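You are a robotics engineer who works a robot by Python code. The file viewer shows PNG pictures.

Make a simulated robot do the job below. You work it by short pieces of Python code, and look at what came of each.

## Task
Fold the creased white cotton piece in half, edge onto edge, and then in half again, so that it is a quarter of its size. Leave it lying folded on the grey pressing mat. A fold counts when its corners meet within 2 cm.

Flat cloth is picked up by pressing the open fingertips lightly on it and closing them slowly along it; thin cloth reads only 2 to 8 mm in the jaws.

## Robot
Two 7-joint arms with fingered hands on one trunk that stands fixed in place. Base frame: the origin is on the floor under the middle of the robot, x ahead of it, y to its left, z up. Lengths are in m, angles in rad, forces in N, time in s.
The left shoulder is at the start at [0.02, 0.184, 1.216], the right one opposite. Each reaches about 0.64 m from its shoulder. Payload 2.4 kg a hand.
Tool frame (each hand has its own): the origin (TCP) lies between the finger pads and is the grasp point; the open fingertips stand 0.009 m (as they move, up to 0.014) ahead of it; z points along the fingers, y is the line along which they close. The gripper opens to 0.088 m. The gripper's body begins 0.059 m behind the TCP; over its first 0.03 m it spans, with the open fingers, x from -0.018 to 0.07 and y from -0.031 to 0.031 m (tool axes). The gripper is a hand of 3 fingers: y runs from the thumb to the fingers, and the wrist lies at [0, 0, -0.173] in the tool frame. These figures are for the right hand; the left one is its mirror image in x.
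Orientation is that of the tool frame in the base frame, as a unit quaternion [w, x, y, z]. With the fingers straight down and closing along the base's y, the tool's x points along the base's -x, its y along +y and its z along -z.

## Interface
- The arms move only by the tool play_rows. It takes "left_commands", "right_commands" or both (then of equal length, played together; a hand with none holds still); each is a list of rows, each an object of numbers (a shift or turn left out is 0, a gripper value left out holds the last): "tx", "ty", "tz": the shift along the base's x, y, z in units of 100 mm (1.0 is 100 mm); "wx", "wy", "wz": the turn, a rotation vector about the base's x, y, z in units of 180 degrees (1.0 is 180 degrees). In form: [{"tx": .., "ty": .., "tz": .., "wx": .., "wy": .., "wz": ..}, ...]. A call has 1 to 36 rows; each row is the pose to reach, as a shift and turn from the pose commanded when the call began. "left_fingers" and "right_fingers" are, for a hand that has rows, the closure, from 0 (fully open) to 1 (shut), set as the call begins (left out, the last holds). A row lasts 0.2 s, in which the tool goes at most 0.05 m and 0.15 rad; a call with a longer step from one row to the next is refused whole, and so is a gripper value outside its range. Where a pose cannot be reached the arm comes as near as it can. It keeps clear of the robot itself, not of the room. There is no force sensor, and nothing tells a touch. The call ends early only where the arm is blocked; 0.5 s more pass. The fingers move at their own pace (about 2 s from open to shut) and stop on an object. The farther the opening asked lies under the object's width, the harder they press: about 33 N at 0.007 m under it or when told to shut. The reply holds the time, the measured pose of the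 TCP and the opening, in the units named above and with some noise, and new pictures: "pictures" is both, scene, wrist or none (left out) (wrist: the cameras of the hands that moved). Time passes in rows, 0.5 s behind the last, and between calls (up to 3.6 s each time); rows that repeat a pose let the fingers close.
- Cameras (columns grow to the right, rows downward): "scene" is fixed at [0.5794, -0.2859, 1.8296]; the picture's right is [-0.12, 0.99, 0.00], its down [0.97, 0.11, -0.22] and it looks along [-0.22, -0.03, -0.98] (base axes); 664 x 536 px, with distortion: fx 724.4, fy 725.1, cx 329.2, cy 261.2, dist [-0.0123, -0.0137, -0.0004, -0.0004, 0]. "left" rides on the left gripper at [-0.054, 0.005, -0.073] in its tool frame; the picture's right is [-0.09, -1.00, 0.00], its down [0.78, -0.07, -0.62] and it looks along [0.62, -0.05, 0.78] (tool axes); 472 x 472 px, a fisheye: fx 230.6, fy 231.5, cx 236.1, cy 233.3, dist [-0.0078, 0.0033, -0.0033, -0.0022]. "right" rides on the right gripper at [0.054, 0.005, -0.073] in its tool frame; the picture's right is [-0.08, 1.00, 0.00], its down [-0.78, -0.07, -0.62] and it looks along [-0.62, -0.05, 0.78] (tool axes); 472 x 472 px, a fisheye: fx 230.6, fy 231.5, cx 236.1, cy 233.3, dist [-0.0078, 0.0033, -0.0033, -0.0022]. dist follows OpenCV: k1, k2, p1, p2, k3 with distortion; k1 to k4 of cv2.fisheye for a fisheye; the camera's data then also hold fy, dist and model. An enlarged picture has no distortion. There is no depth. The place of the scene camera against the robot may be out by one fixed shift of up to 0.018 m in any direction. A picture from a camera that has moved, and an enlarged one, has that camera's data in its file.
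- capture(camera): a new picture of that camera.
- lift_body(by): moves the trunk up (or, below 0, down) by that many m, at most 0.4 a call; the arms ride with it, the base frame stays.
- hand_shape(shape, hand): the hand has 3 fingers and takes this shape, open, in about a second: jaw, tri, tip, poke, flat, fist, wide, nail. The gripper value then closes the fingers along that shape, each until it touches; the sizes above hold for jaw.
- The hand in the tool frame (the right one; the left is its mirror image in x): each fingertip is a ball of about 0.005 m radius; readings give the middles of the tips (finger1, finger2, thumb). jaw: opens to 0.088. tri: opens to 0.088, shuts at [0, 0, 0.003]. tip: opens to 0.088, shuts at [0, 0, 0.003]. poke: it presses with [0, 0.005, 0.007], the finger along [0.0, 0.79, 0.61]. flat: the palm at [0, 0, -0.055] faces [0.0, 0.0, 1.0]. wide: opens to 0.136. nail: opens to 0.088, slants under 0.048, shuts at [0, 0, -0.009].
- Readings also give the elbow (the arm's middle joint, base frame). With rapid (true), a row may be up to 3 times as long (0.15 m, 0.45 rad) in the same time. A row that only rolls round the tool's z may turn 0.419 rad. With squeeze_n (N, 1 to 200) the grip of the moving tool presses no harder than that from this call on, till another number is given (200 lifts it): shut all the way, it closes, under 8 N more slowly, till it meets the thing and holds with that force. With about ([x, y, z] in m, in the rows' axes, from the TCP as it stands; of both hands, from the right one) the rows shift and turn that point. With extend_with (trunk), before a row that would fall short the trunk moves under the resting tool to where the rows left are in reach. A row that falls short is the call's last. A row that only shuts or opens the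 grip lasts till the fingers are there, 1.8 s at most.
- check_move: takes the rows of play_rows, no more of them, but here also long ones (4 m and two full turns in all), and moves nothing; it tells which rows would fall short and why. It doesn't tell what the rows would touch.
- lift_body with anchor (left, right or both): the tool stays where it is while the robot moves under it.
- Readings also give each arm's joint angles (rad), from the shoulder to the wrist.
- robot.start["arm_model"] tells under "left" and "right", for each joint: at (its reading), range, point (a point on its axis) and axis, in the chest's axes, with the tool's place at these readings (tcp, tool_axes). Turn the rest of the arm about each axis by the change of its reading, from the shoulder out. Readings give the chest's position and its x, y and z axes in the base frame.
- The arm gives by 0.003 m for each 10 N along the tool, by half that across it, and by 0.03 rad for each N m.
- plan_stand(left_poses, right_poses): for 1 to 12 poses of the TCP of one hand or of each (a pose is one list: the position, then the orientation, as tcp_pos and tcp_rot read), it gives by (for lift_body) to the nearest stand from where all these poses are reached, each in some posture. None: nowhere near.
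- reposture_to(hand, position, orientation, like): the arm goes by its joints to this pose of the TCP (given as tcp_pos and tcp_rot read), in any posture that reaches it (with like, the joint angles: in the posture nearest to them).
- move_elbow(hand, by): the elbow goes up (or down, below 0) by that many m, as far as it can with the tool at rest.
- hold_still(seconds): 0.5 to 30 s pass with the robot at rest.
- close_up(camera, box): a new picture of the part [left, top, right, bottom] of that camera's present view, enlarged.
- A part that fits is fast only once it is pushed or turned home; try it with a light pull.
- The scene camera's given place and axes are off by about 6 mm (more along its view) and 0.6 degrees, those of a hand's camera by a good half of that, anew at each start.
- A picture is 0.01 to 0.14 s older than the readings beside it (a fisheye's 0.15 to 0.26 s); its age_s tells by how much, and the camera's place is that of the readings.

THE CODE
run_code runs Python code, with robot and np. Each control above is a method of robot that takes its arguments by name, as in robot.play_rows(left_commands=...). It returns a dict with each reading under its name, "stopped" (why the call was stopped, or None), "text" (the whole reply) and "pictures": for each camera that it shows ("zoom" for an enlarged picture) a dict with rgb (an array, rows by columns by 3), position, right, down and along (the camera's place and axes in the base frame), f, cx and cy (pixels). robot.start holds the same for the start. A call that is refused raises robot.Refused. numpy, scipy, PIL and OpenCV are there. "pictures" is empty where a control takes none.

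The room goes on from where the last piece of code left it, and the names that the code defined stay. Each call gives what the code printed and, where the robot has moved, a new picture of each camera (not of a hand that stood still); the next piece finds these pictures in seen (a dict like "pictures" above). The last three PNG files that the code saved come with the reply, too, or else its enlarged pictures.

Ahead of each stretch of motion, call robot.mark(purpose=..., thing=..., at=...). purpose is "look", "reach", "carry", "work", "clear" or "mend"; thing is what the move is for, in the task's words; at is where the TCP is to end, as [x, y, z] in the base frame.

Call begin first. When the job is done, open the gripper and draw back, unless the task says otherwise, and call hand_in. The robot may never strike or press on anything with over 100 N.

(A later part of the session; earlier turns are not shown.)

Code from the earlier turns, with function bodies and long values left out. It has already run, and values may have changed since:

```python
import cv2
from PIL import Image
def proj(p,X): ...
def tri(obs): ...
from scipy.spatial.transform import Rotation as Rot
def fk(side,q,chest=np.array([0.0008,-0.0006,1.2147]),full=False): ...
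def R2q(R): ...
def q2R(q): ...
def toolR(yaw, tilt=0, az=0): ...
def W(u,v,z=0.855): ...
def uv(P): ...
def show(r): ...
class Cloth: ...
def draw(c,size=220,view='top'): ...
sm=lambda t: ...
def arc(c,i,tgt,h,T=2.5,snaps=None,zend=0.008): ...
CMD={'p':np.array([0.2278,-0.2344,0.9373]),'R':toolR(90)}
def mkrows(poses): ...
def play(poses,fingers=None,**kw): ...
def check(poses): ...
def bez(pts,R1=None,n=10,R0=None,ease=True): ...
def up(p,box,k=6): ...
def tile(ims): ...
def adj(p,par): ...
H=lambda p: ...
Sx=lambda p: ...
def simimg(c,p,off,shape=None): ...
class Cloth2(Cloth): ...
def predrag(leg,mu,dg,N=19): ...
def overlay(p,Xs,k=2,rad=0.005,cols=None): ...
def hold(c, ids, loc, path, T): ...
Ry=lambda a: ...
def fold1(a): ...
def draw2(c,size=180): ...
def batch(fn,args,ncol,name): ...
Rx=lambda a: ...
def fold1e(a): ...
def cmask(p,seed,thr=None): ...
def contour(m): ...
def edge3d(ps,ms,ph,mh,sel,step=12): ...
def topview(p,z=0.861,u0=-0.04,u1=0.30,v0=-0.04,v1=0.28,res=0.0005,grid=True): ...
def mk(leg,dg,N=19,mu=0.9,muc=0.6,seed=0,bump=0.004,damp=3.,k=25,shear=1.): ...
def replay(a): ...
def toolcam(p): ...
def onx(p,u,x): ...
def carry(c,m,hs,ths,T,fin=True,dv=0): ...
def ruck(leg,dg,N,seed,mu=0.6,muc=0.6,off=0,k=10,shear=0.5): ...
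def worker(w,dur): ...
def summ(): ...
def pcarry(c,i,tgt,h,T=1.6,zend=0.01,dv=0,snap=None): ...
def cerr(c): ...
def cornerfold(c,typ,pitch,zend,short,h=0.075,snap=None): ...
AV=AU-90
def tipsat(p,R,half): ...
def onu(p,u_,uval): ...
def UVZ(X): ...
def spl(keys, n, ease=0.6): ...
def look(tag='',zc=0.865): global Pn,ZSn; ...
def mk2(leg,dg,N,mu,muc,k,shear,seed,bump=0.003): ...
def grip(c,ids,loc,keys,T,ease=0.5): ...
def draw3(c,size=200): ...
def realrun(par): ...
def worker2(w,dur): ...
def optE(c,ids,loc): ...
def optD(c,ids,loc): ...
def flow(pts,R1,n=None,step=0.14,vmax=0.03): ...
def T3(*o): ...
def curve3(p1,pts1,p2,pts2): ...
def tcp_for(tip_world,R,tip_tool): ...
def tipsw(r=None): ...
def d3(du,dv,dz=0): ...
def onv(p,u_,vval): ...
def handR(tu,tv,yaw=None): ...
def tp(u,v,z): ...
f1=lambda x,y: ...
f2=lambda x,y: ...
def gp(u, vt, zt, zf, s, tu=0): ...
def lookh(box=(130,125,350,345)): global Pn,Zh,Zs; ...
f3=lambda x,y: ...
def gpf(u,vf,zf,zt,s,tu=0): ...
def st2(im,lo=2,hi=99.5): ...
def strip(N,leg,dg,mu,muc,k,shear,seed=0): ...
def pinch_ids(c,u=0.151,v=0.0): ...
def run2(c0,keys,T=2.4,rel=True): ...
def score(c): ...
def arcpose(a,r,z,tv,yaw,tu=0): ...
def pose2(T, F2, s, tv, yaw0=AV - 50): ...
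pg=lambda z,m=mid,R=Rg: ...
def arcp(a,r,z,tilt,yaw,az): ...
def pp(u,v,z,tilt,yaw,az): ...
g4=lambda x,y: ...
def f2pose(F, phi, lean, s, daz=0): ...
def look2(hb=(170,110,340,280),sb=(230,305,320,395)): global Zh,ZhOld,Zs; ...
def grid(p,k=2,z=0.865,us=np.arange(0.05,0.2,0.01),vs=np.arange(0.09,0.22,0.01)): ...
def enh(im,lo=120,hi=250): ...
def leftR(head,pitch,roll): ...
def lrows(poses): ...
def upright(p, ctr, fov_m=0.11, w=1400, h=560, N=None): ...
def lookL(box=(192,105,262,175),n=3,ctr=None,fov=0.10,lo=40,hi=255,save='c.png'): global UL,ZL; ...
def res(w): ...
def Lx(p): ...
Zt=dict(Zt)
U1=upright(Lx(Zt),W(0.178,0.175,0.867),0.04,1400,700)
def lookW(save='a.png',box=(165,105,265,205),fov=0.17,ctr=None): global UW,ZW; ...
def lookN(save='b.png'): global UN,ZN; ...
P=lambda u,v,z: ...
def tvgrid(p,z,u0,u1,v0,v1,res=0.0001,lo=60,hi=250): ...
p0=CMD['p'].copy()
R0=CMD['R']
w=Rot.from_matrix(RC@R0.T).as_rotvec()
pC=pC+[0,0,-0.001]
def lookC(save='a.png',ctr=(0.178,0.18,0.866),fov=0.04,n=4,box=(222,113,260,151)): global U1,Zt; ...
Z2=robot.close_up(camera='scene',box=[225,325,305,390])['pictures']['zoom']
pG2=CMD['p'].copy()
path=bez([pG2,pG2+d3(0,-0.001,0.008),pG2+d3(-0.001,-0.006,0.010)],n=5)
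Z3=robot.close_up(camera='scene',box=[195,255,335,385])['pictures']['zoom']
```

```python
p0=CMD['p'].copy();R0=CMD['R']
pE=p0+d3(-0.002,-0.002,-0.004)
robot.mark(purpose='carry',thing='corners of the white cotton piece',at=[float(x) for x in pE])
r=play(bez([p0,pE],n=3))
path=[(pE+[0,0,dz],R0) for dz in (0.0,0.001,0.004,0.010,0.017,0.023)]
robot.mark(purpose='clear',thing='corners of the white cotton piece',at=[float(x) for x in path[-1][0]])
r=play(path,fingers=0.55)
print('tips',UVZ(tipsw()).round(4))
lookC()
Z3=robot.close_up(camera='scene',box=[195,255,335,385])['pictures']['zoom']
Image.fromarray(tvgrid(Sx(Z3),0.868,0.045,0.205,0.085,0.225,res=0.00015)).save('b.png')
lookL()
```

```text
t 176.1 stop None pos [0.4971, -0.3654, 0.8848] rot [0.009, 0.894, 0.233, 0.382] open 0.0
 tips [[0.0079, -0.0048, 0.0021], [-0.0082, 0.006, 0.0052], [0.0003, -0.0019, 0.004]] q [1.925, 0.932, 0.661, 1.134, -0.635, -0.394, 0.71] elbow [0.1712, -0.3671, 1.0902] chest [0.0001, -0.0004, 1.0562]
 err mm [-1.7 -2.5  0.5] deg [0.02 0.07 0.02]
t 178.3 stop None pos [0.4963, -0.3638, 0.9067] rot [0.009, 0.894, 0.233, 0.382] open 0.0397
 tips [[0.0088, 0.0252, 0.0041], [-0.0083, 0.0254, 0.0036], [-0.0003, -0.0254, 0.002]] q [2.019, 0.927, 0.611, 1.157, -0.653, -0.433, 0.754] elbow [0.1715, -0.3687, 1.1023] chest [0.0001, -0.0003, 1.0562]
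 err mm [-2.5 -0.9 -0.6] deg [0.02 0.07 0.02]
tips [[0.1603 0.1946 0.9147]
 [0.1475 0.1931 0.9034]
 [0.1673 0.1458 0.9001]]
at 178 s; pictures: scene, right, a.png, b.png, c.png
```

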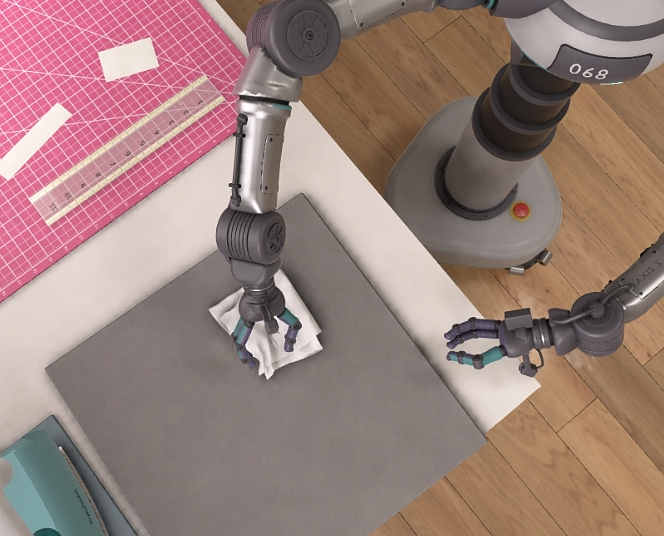

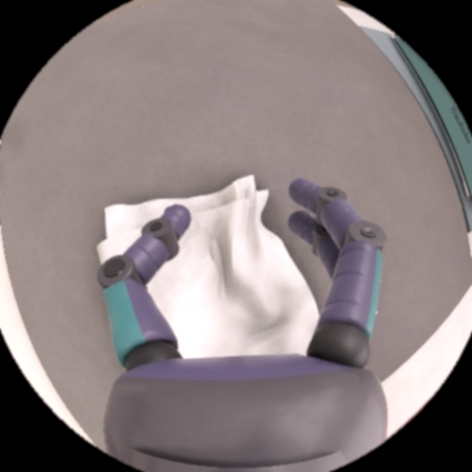

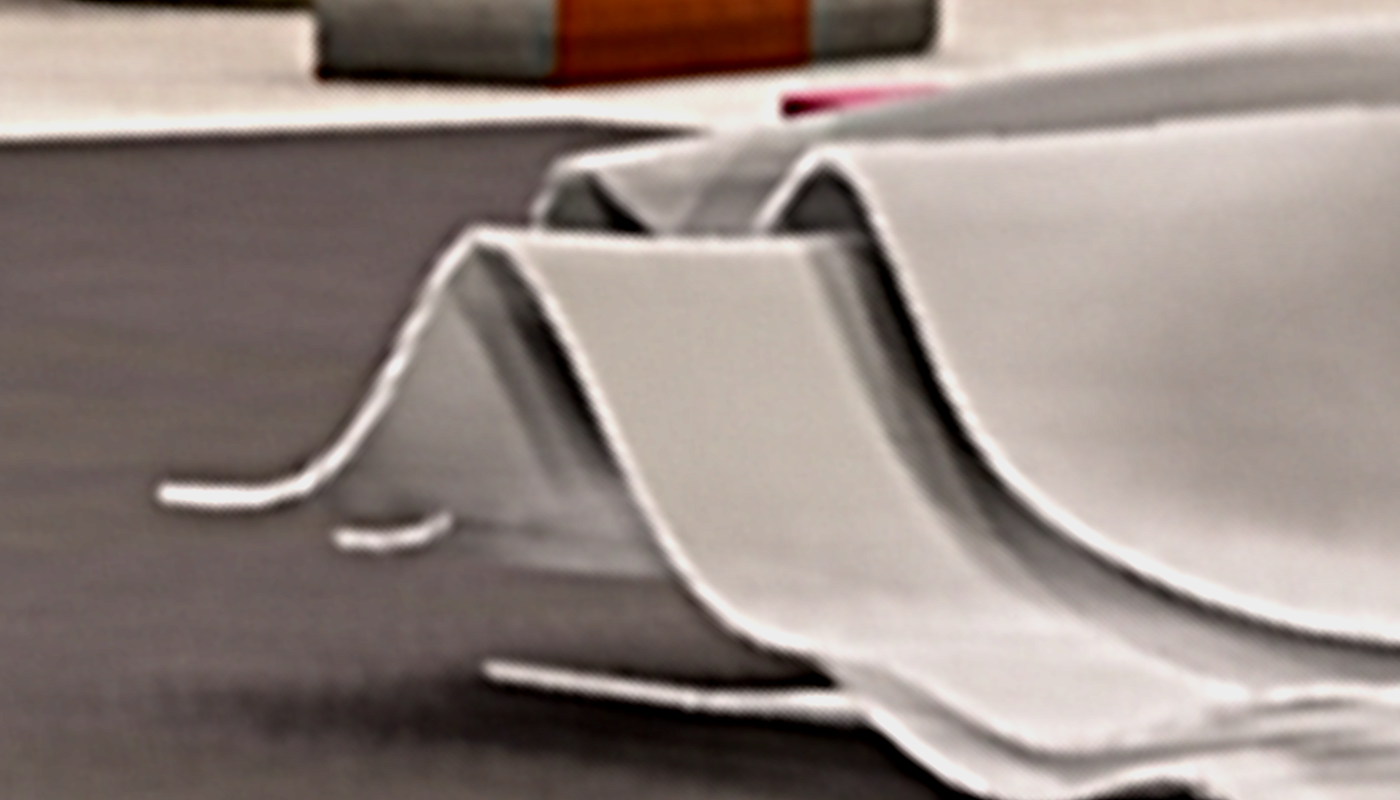

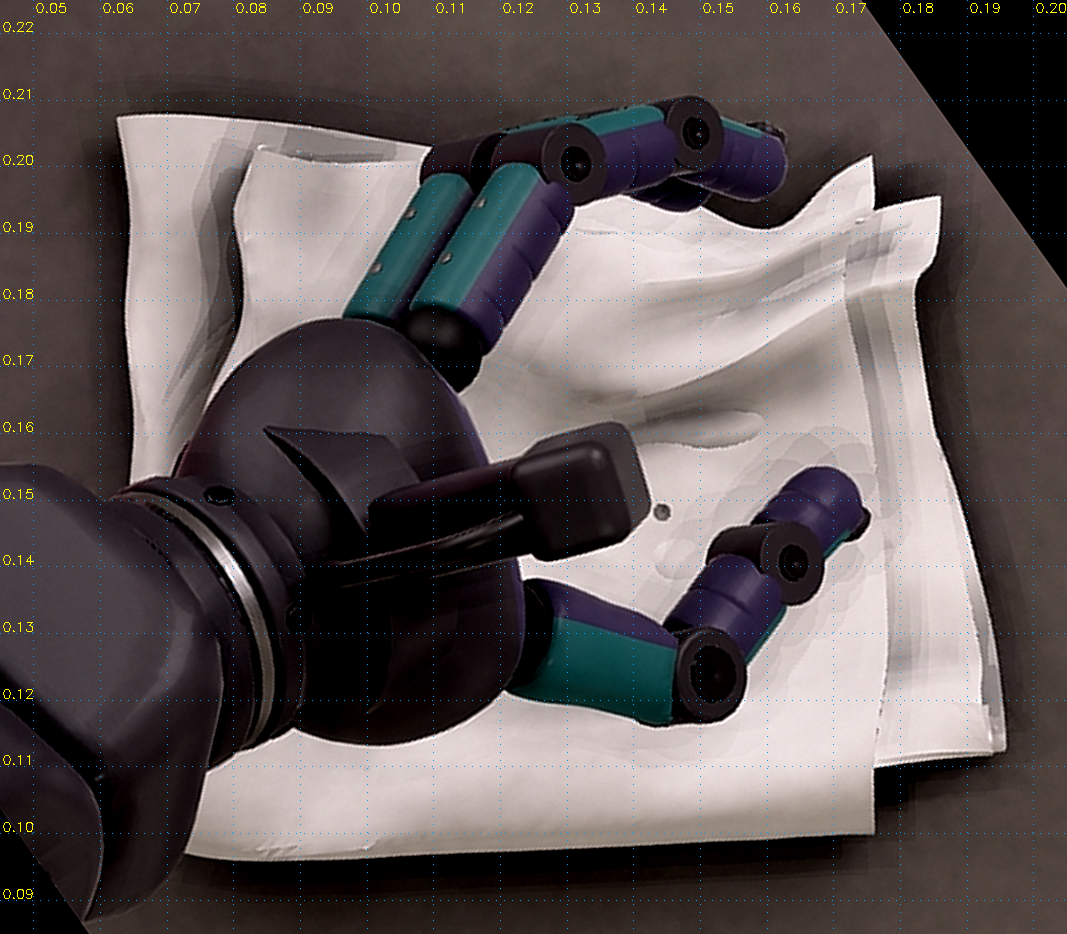

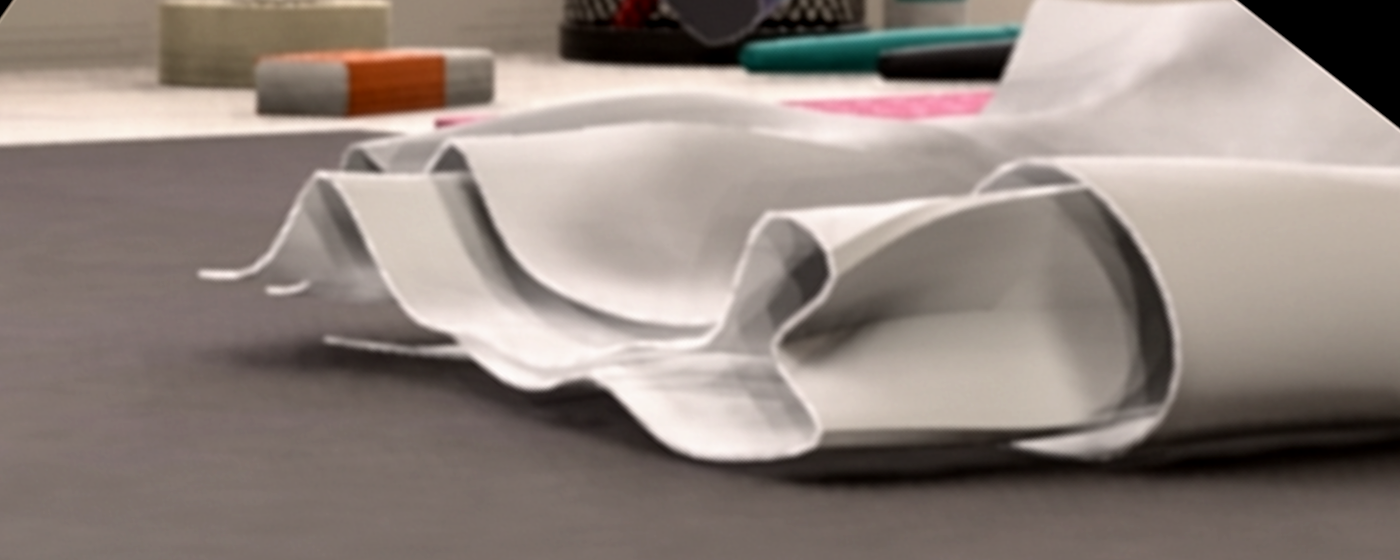

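```python
def meas(tag=''):
    global Z3
    Z3=robot.close_up(camera='scene',box=[195,255,335,385])['pictures']['zoom']
    Image.fromarray(tvgrid(Sx(Z3),0.868,0.045,0.205,0.075,0.225,res=0.00015)).save('b.png')
lookW('a.png',box=(160,105,265,210),fov=0.18)
phi,lean,s=13,25,0.051
P=lambda u,v,z:f2pose((u,v,z),phi,lean,s)[0]
pS,RS=f2pose((0.089,0.133,0.8765),phi,lean,s)
print(UVZ(tipsat(pS,RS,s/2)).round(4))
p0=CMD['p'].copy()
path=bez([p0,(p0+pS)/2+[0,0,0.022],pS+[0,0,0.03],pS],RS,n=12)
for p_,R_ in path: print(UVZ(tipsat(p_,R_,s/2)).round(3).tolist())
print(robot.check_move(right_commands=mkrows(path))['text'][:60])
for v_ in (0.11,0.13,0.15,0.17):
    print(v_,[proj(UW,W(0.089,v_,z_))[0].round(0).tolist() for z_ in (0.875,0.88)])
print(proj(UW,W(0.181,0.186,0.8634)))
```

```text
[[0.1029 0.1362 0.8837]
 [0.0888 0.133  0.877 ]
 [0.1073 0.0849 0.8803]]
[[0.157, 0.191, 0.917], [0.145, 0.189, 0.906], [0.166, 0.142, 0.902]]
[[0.151, 0.185, 0.918], [0.139, 0.183, 0.907], [0.159, 0.136, 0.904]]
[[0.144, 0.178, 0.918], [0.132, 0.176, 0.908], [0.152, 0.128, 0.905]]
[[0.136, 0.17, 0.918], [0.124, 0.168, 0.908], [0.144, 0.12, 0.906]]
[[0.128, 0.162, 0.917], [0.116, 0.16, 0.908], [0.135, 0.112, 0.906]]
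[[0.121, 0.155, 0.915], [0.108, 0.152, 0.906], [0.127, 0.104, 0.905]]
[[0.115, 0.148, 0.911], [0.101, 0.146, 0.903], [0.121, 0.098, 0.903]]
[[0.11, 0.143, 0.906], [0.096, 0.14, 0.898], [0.115, 0.092, 0.899]]
[[0.106, 0.14, 0.901], [0.092, 0.137, 0.893], [0.111, 0.089, 0.895]]
[[0.104, 0.137, 0.894], [0.09, 0.134, 0.887], [0.109, 0.086, 0.889]]
[[0.103, 0.136, 0.889], [0.089, 0.133, 0.882], [0.108, 0.085, 0.885]]
[[0.103, 0.136, 0.884], [0.089, 0.133, 0.877], [0.107, 0.085, 0.88]]
every row is in reach
right fingertips at the last pose, as 
0.11 [[1121.0, 275.0], [1121.0, 236.0]]
0.13 [[996.0, 266.0], [996.0, 229.0]]
0.15 [[881.0, 258.0], [881.0, 222.0]]
0.17 [[775.0, 251.0], [775.0, 216.0]]
[[173.24617431 377.15205774]]
at 178 s; pictures: scene, a.png
```

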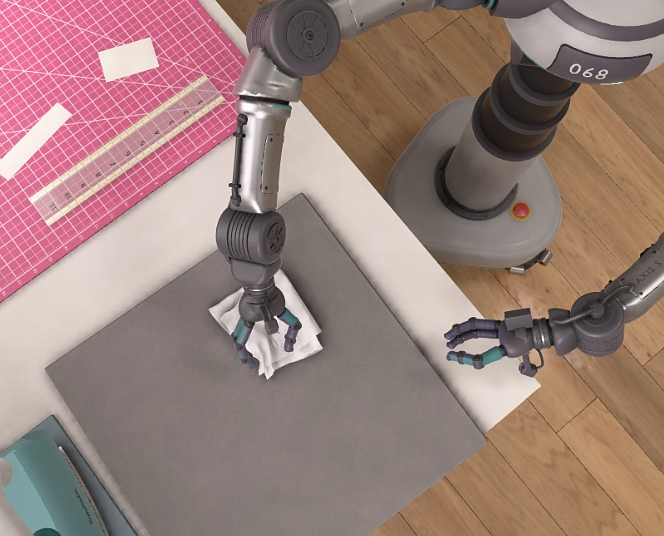

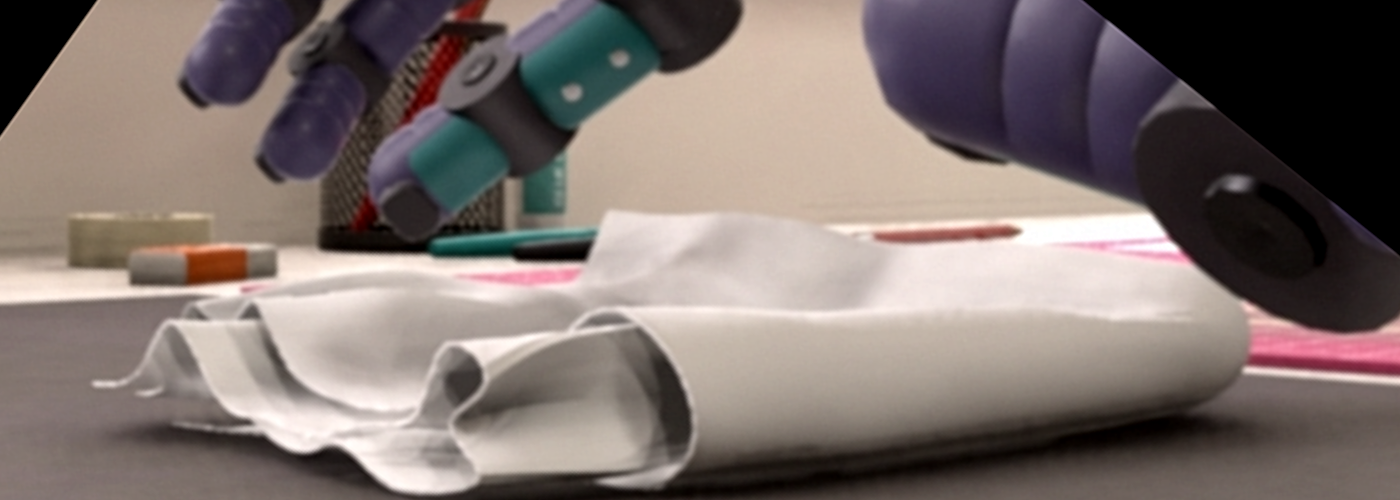

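```python
robot.mark(purpose='reach',thing='flap of the white cotton piece',at=[float(x) for x in pS])
r=play(path)
print('tips',UVZ(tipsw()).round(4))
pE=P(0.089,0.122,0.8765)
robot.mark(purpose='work',thing='flap of the white cotton piece',at=[float(x) for x in pE])
r=play(bez([CMD['p'],pE],n=4))
print('tips',UVZ(tipsw()).round(4))
lookW('a.png',box=(160,105,265,210),fov=0.18)
meas()
lookL()
```

```text
t 181.0 stop None pos [0.4123, -0.3604, 0.8828] rot [-0.054, 0.945, 0.246, 0.209] open 0.0397
 tips [[0.0088, 0.0252, 0.0041], [-0.0083, 0.0254, 0.0036], [-0.0003, -0.0254, 0.002]] q [2.262, 0.99, 0.374, 1.374, -0.764, -0.738, 0.922] elbow [0.1449, -0.38, 1.127] chest [0.0006, -0.0003, 1.0573]
 err mm [-0.8 -1.3 -0.3] deg [-0.07  0.04 -0.03]
tips [[0.1027 0.1367 0.8828]
 [0.0873 0.1333 0.8761]
 [0.1052 0.0853 0.8808]]
t 182.3 stop None pos [0.4049, -0.3498, 0.8826] rot [-0.054, 0.945, 0.246, 0.209] open 0.0397
 tips [[0.0088, 0.0252, 0.0041], [-0.0083, 0.0254, 0.0036], [-0.0003, -0.0254, 0.002]] q [2.321, 0.993, 0.323, 1.459, -0.799, -0.7, 0.981] elbow [0.1362, -0.3794, 1.1347] chest [0.0006, -0.0003, 1.0573]
 err mm [-0.8  1.1 -0.5] deg [-0.07  0.04 -0.03]
tips [[0.1043 0.1238 0.8826]
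 [0.0889 0.1205 0.8759]
 [0.1068 0.0725 0.8806]]
at 182 s; pictures: scene, right, a.png, b.png, c.png
```

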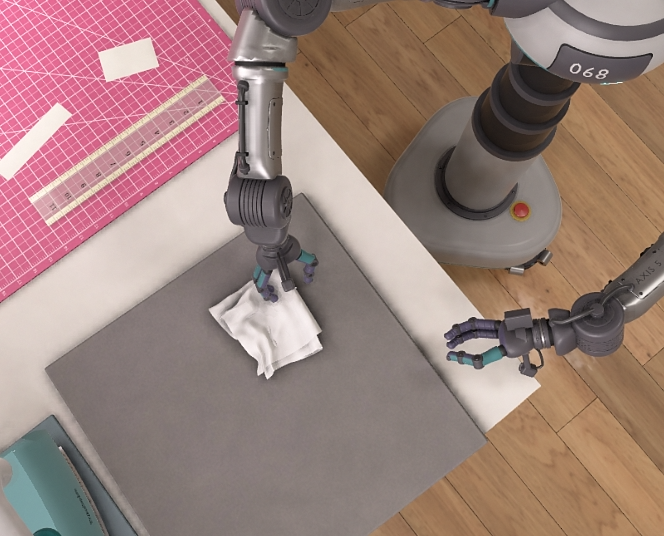

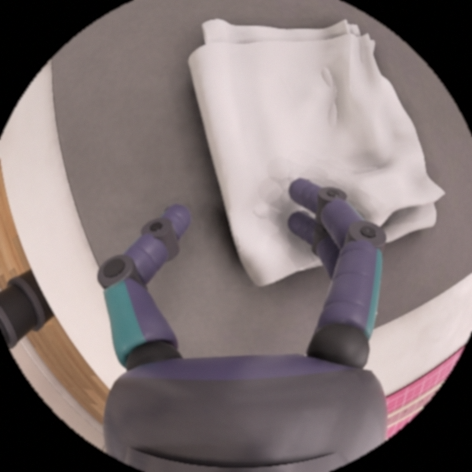

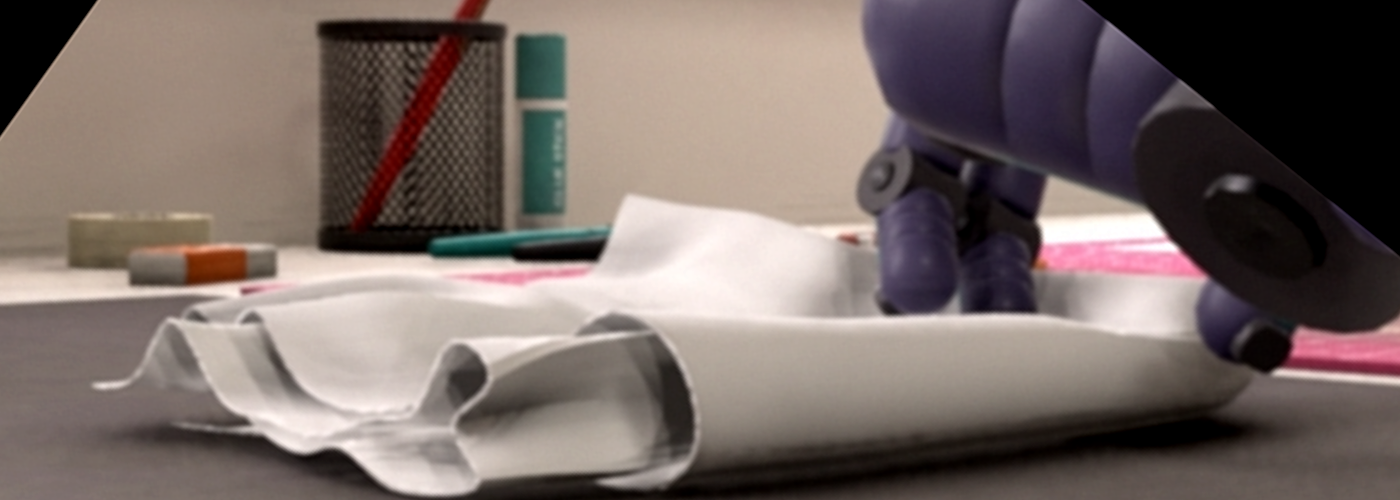

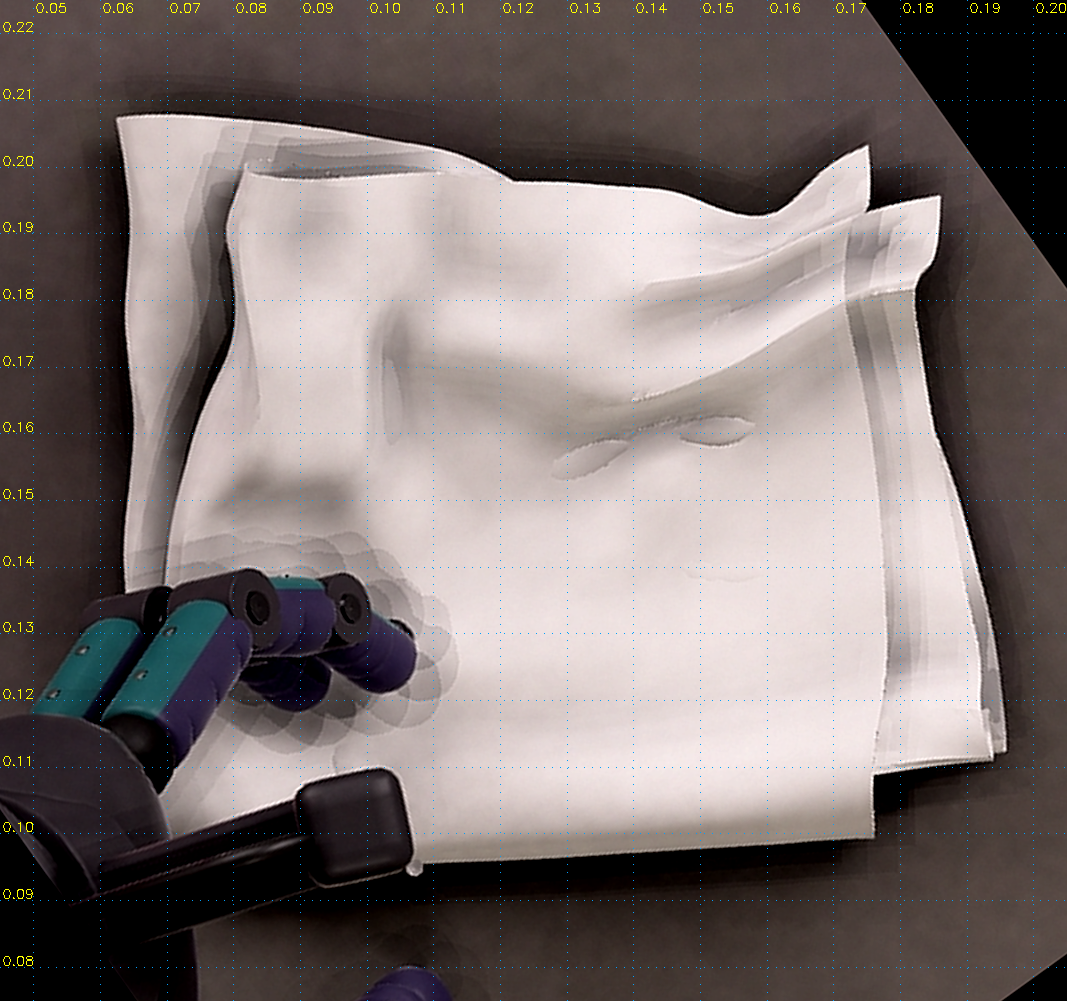

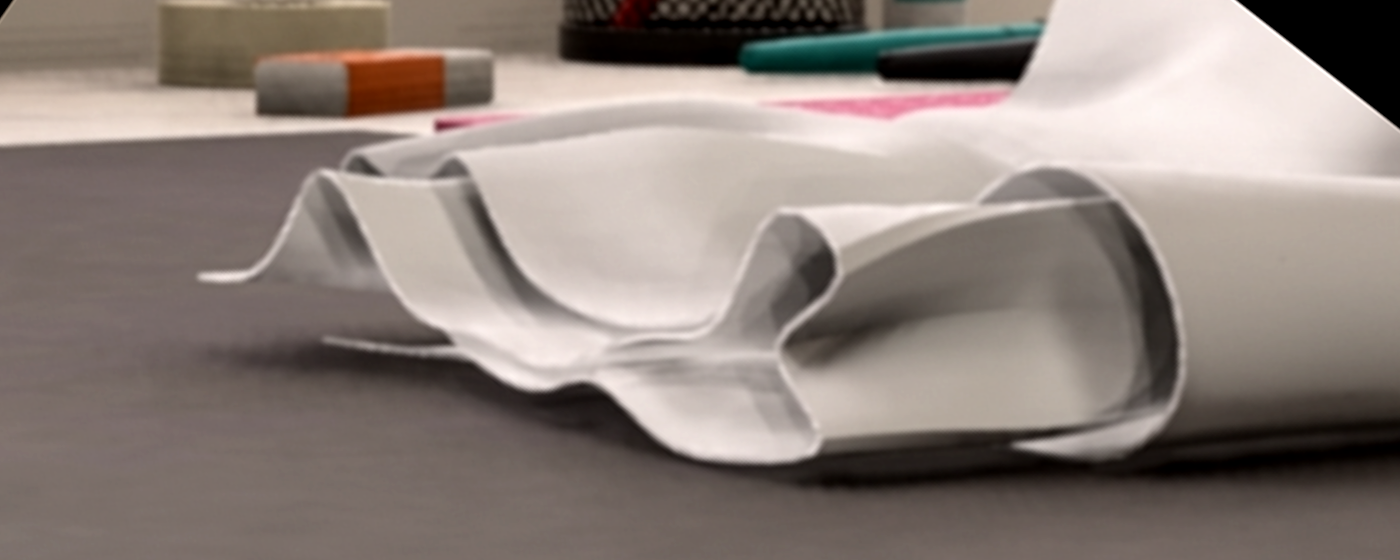

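```python
RT=handR(0,4,AV)
s=0.028
pT=W(0.113,0.1055,0.874)-RT@np.array([0,0,0.0033])
print(UVZ(tipsat(pT,RT,s/2)).round(4))
p0=CMD['p'].copy()
up1=bez([p0,p0+[0,0,0.010],p0+d3(0.004,0.001,0.016)],Rot.from_rotvec(Rot.from_matrix(RT@CMD['R'].T).as_rotvec()*0.25).as_matrix()@CMD['R'],n=3)
rest=bez([up1[-1][0],(up1[-1][0]+pT)/2+[0,0,0.012],pT+[0,0,0.020],pT+[0,0,0.014]],RT,n=6,R0=up1[-1][1])
down=[(pT+[0,0,dz],RT) for dz in (0.008,0.003,0)]
for p_,R_ in up1+rest+down: print(UVZ(tipsat(p_,R_,0.018)).round(3).tolist())
c=robot.check_move(right_commands=mkrows(up1+rest+down));print(c['text'][:60])
if 'every row' in c['text']:
    robot.mark(purpose='reach',thing='fold of the white cotton piece',at=[float(x) for x in pT])
    r=play(up1)
    r=play(rest+down,fingers=0.81)
    print('tips',UVZ(tipsw()).round(4))
    lookW('a.png',box=(160,105,265,210),fov=0.18)
    meas()
    Pn=robot.capture(camera='right')['pictures']['right']
    Image.fromarray(up(Pn,(130,40,420,340),3)).save('c.png')
```

```text
[[0.121  0.1194 0.8753]
 [0.105  0.1194 0.8753]
 [0.113  0.0915 0.8733]]
[[0.105, 0.118, 0.889], [0.091, 0.115, 0.883], [0.106, 0.081, 0.886]]
[[0.107, 0.118, 0.896], [0.093, 0.116, 0.89], [0.107, 0.082, 0.892]]
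[[0.11, 0.119, 0.899], [0.095, 0.116, 0.894], [0.108, 0.082, 0.896]]
[[0.112, 0.12, 0.899], [0.096, 0.117, 0.895], [0.109, 0.083, 0.896]]
[[0.114, 0.121, 0.899], [0.099, 0.119, 0.895], [0.111, 0.084, 0.895]]
[[0.117, 0.122, 0.897], [0.101, 0.121, 0.895], [0.112, 0.086, 0.894]]
[[0.119, 0.123, 0.895], [0.103, 0.122, 0.893], [0.113, 0.087, 0.892]]
[[0.121, 0.123, 0.892], [0.105, 0.123, 0.891], [0.113, 0.087, 0.889]]
[[0.121, 0.123, 0.89], [0.105, 0.123, 0.89], [0.113, 0.088, 0.887]]
[[0.121, 0.123, 0.884], [0.105, 0.123, 0.884], [0.113, 0.088, 0.881]]
[[0.121, 0.123, 0.879], [0.105, 0.123, 0.879], [0.113, 0.088, 0.876]]
[[0.121, 0.123, 0.876], [0.105, 0.123, 0.876], [0.113, 0.088, 0.873]]
every row is in reach
right fingertips at the last pose, as 
t 183.3 stop None pos [0.4089, -0.3505, 0.898] rot [-0.032, 0.947, 0.276, 0.16] open 0.0397
 tips [[0.0088, 0.0252, 0.0041], [-0.0083, 0.0254, 0.0036], [-0.0003, -0.0254, 0.002]] q [2.309, 0.915, 0.365, 1.382, -0.819, -0.85, 0.981] elbow [0.148, -0.3668, 1.1402] chest [-0.0003, 0.0002, 1.0551]
 err mm [-0.4 -1.5 -1.1] deg [-0.12  0.08 -0.04]
t 185.6 stop None pos [0.4189, -0.3482, 0.8769] rot [0.032, 0.932, 0.361, 0.012] open 0.0169
 tips [[0.0081, 0.0131, 0.0038], [-0.0082, 0.0142, 0.003], [-0.0008, -0.0139, 0.002]] q [2.082, 0.646, 0.387, 1.105, -0.798, -1.063, 0.857] elbow [0.2045, -0.3211, 1.1288] chest [-0.0002, 0.0005, 1.0552]
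 err mm [-0.7 -0.7 -0.4] deg [0.03 0.09 0.14]
tips [[0.1201 0.1186 0.874 ]
 [0.1038 0.1197 0.8749]
 [0.1111 0.0916 0.874 ]]
at 186 s; pictures: scene, right, a.png, b.png, c.png
```

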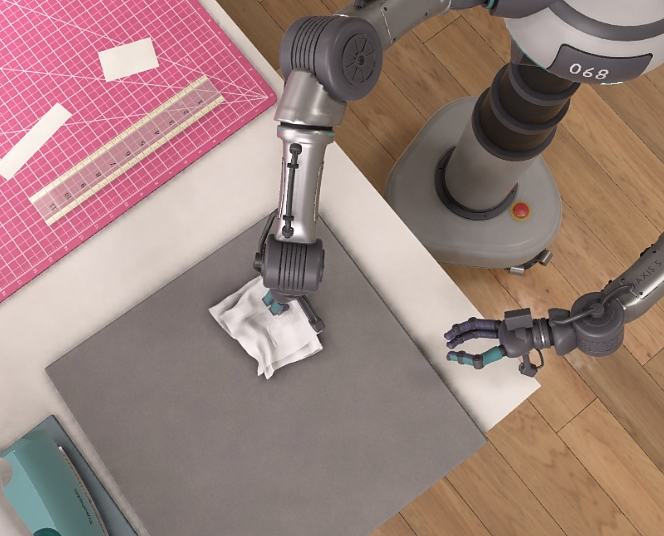

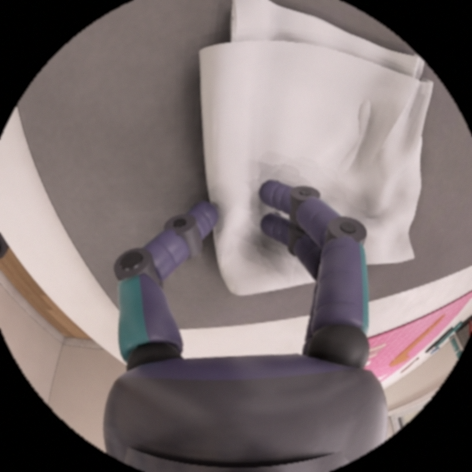

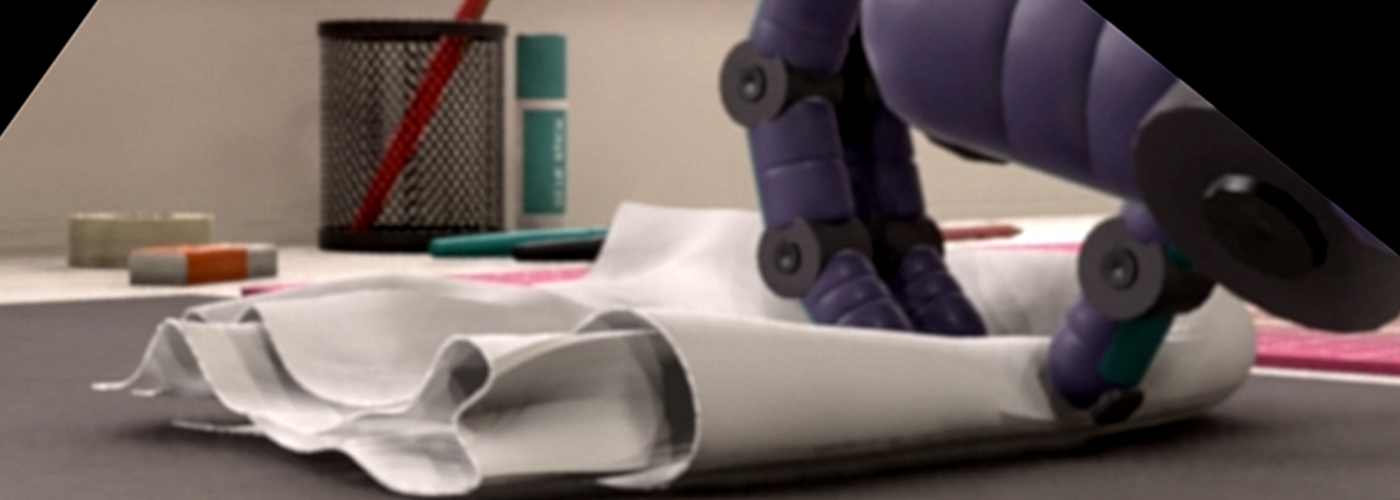

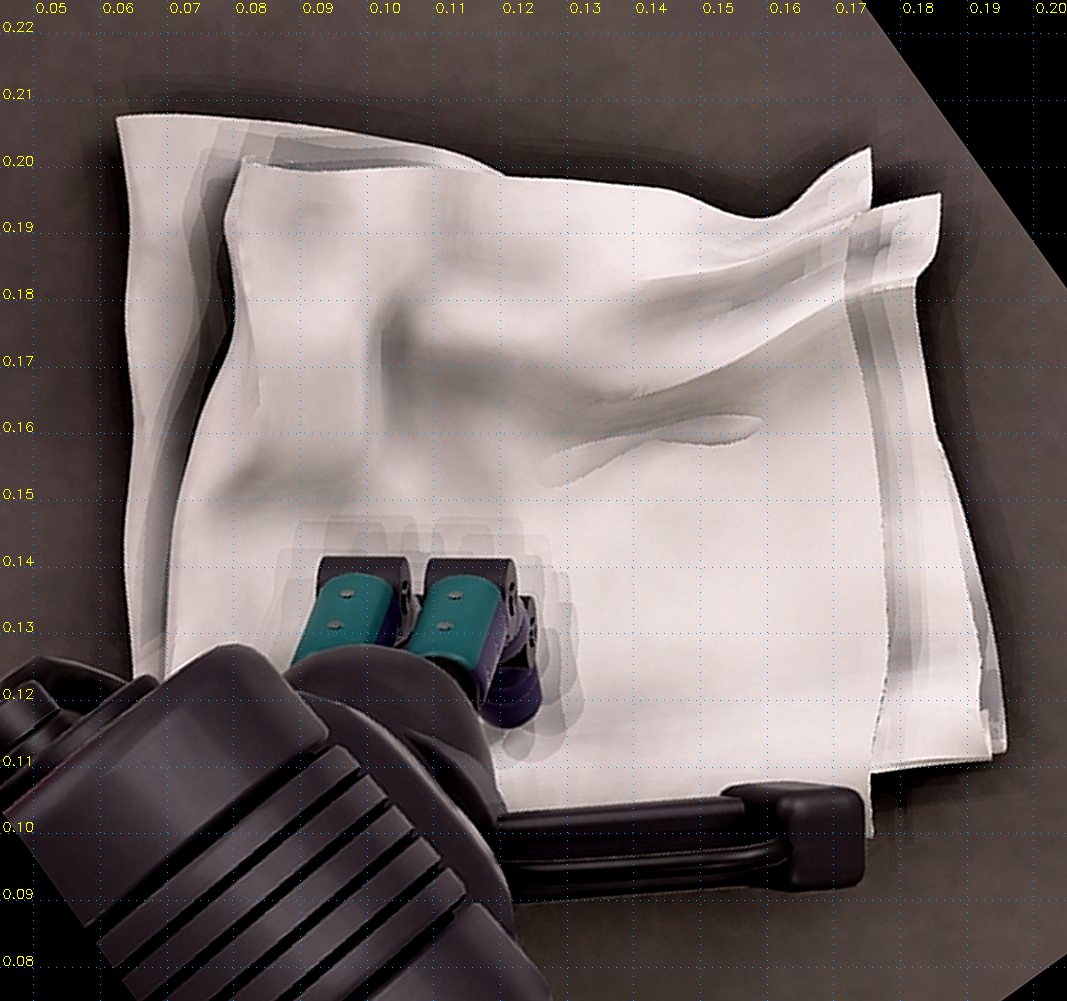

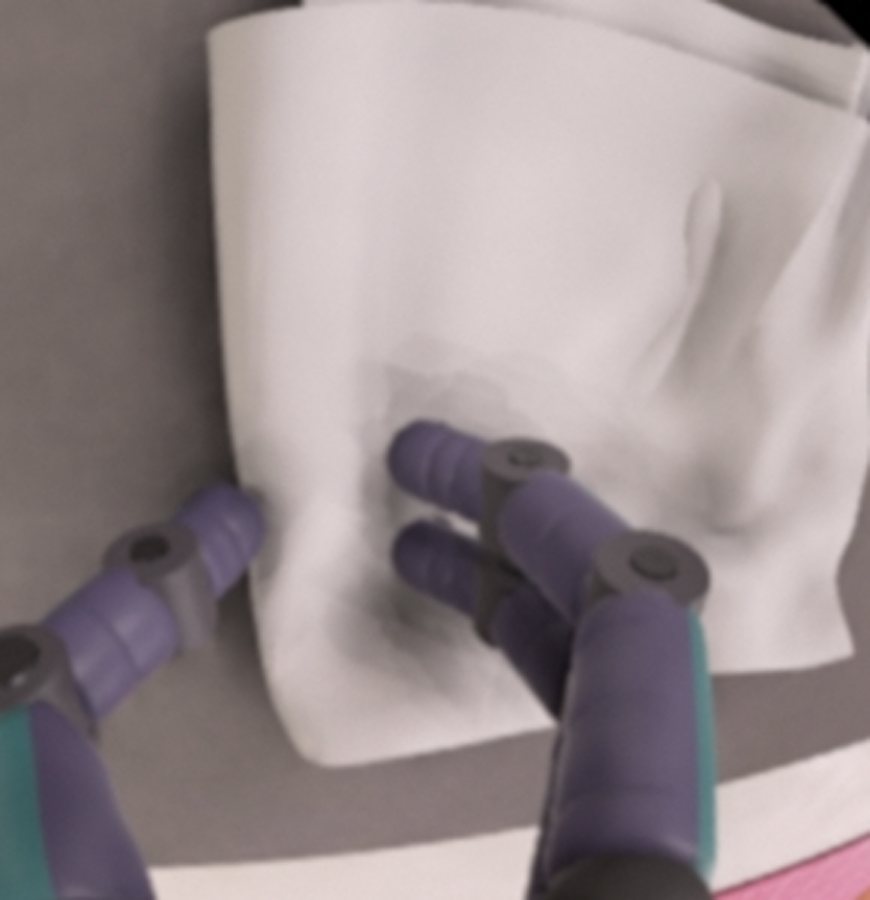

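```python
p0=CMD['p'].copy();R0=CMD['R'];R1=handR(0,9,AV)
pC=p0+d3(0,-0.0075,-0.0015)
w=Rot.from_matrix(R1@R0.T).as_rotvec()
path=[(p0+(pC-p0)*[f_,f_,fz],Rot.from_rotvec(w*fz).as_matrix()@R0) for f_,fz in [(0.35,0.7),(0.7,1),(0.9,1),(1,1),(1,1),(1,1)]]
robot.mark(purpose='work',thing='fold of the white cotton piece',at=[float(x) for x in pC])
r=play(path,fingers=1.0)
print('tips',UVZ(tipsw()).round(4))
lookW('a.png',box=(160,105,265,210),fov=0.18)
meas()
Pn=robot.capture(camera='right')['pictures']['right']
Image.fromarray(up(Pn,(130,40,420,340),3)).save('c.png')
```

```text
t 187.1 stop None pos [0.4126, -0.3418, 0.8753] rot [0.072, 0.93, 0.36, 0.029] open 0.0
 tips [[0.0082, 0.0011, 0.0048], [-0.0079, 0.0044, 0.0056], [-0.0002, -0.0075, 0.0036]] q [2.178, 0.639, 0.304, 1.293, -0.888, -0.922, 0.997] elbow [0.1968, -0.321, 1.1496] chest [-0.0002, 0.0006, 1.0552]
 err mm [-2.   0.1 -0.5] deg [ 0.15 -0.02  0.13]
tips [[0.1198 0.0982 0.8707]
 [0.1037 0.1016 0.8704]
 [0.1114 0.0895 0.8706]]
at 187 s; pictures: scene, right, a.png, b.png, c.png
```

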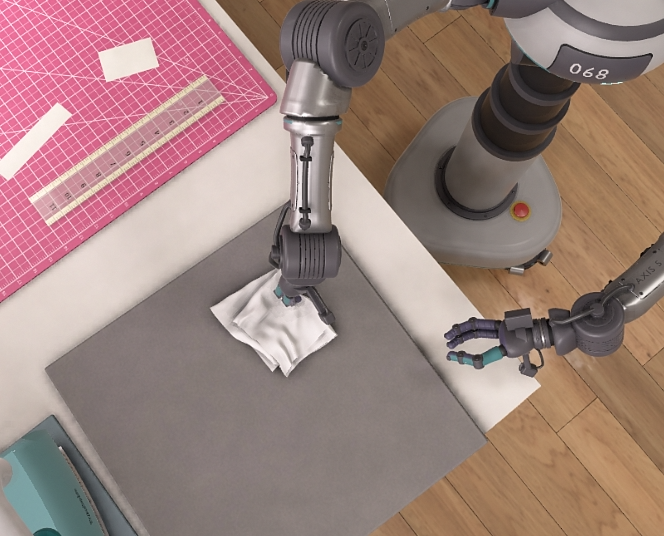

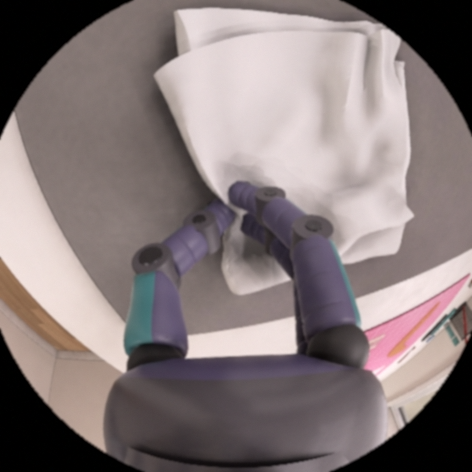

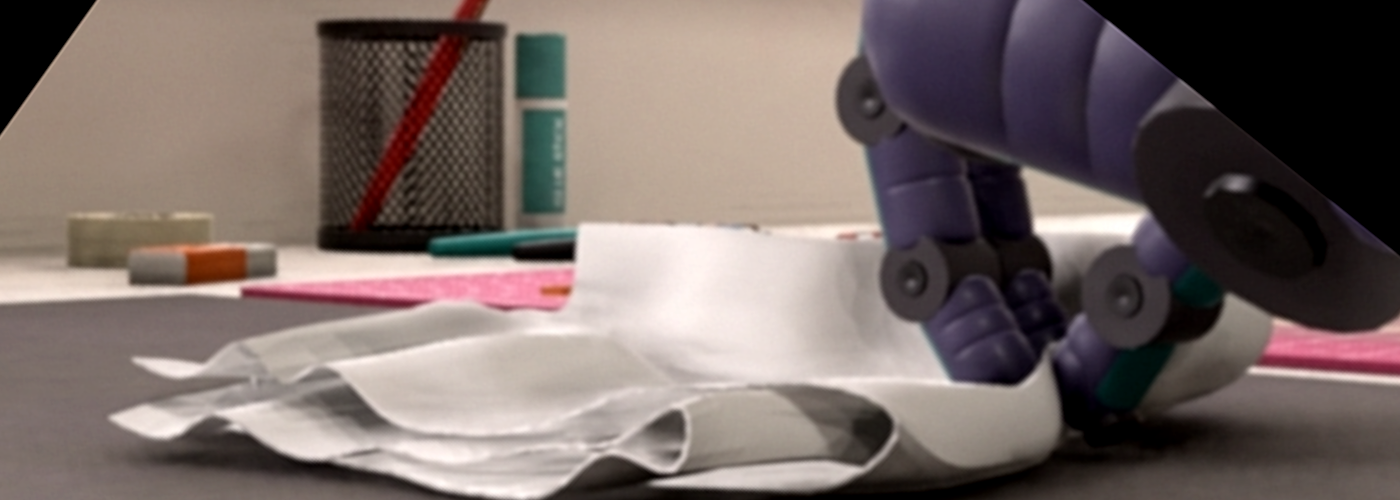

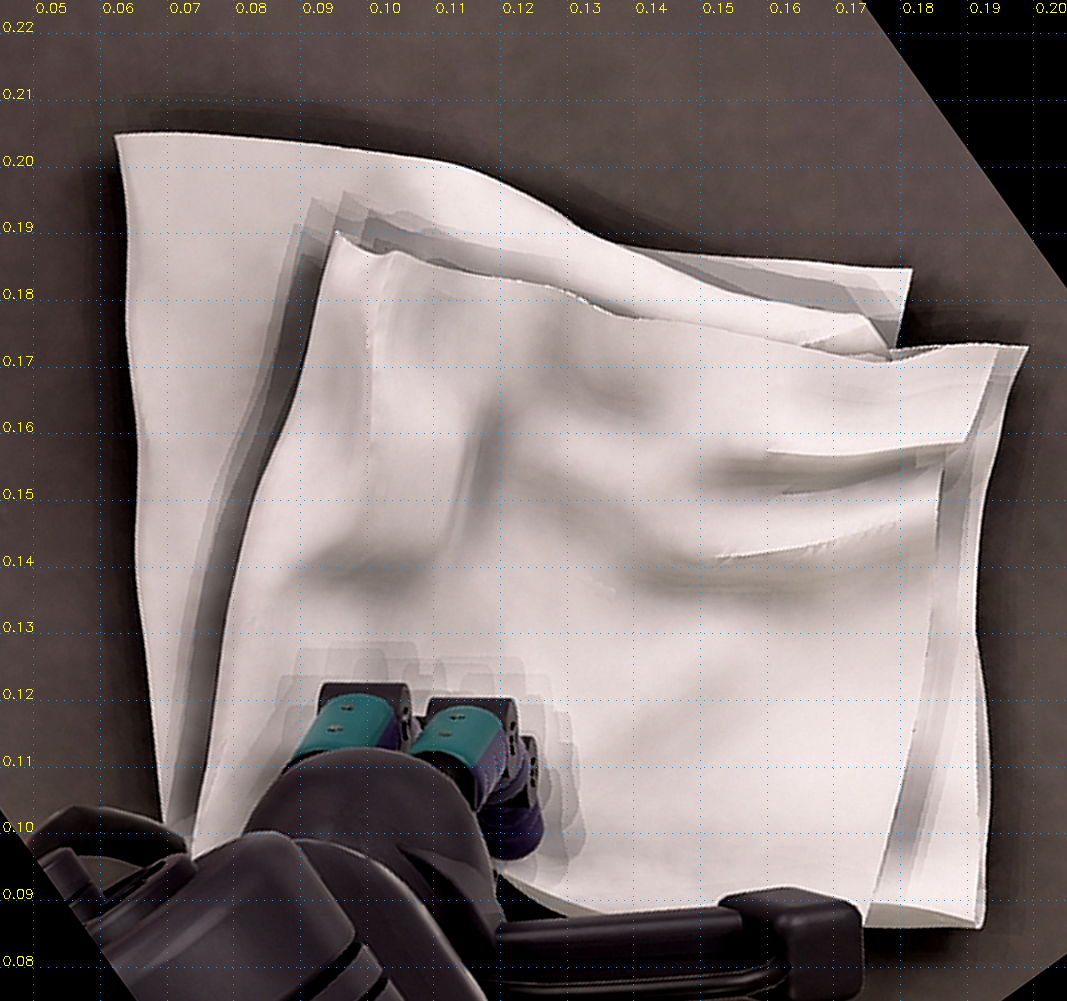

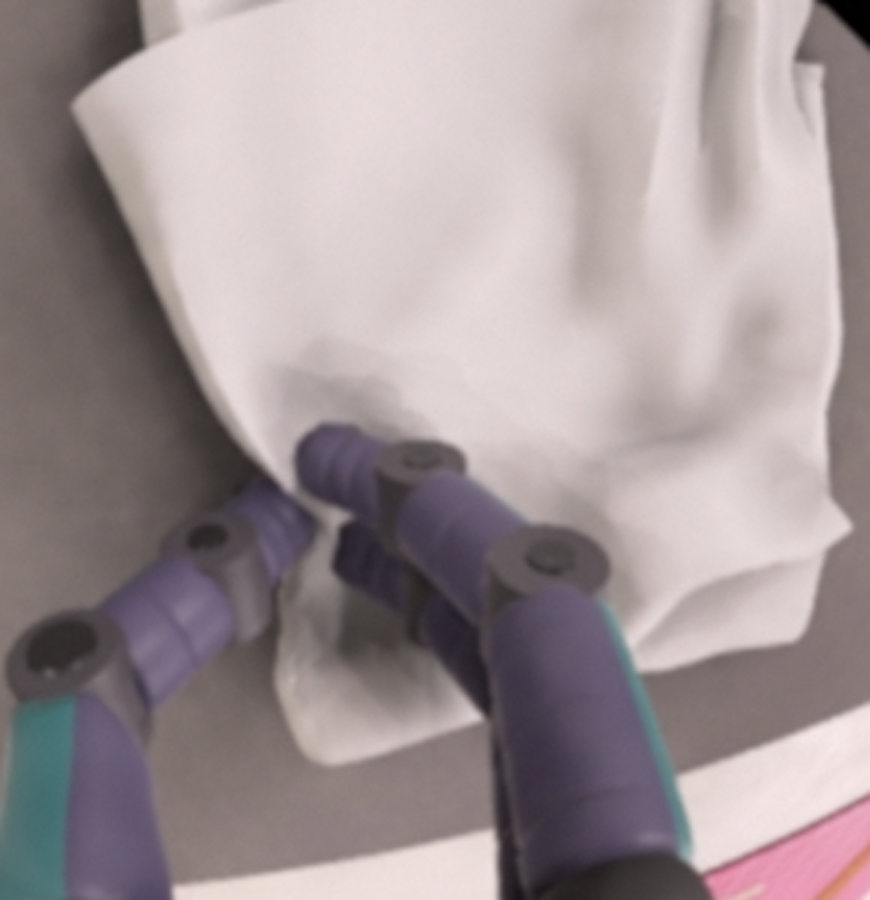

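```python
meas()
lookL(box=(185,105,262,182),ctr=W(0.175,0.135,0.872),fov=0.11,save='a.png')
Z2=robot.close_up(camera='scene',box=[245,335,310,385])['pictures']['zoom']
Image.fromarray(tvgrid(Sx(Z2),0.868,0.13,0.21,0.135,0.2,res=0.00008)).save('c.png')
```

```text
at 187 s; pictures: b.png, a.png, c.png
```

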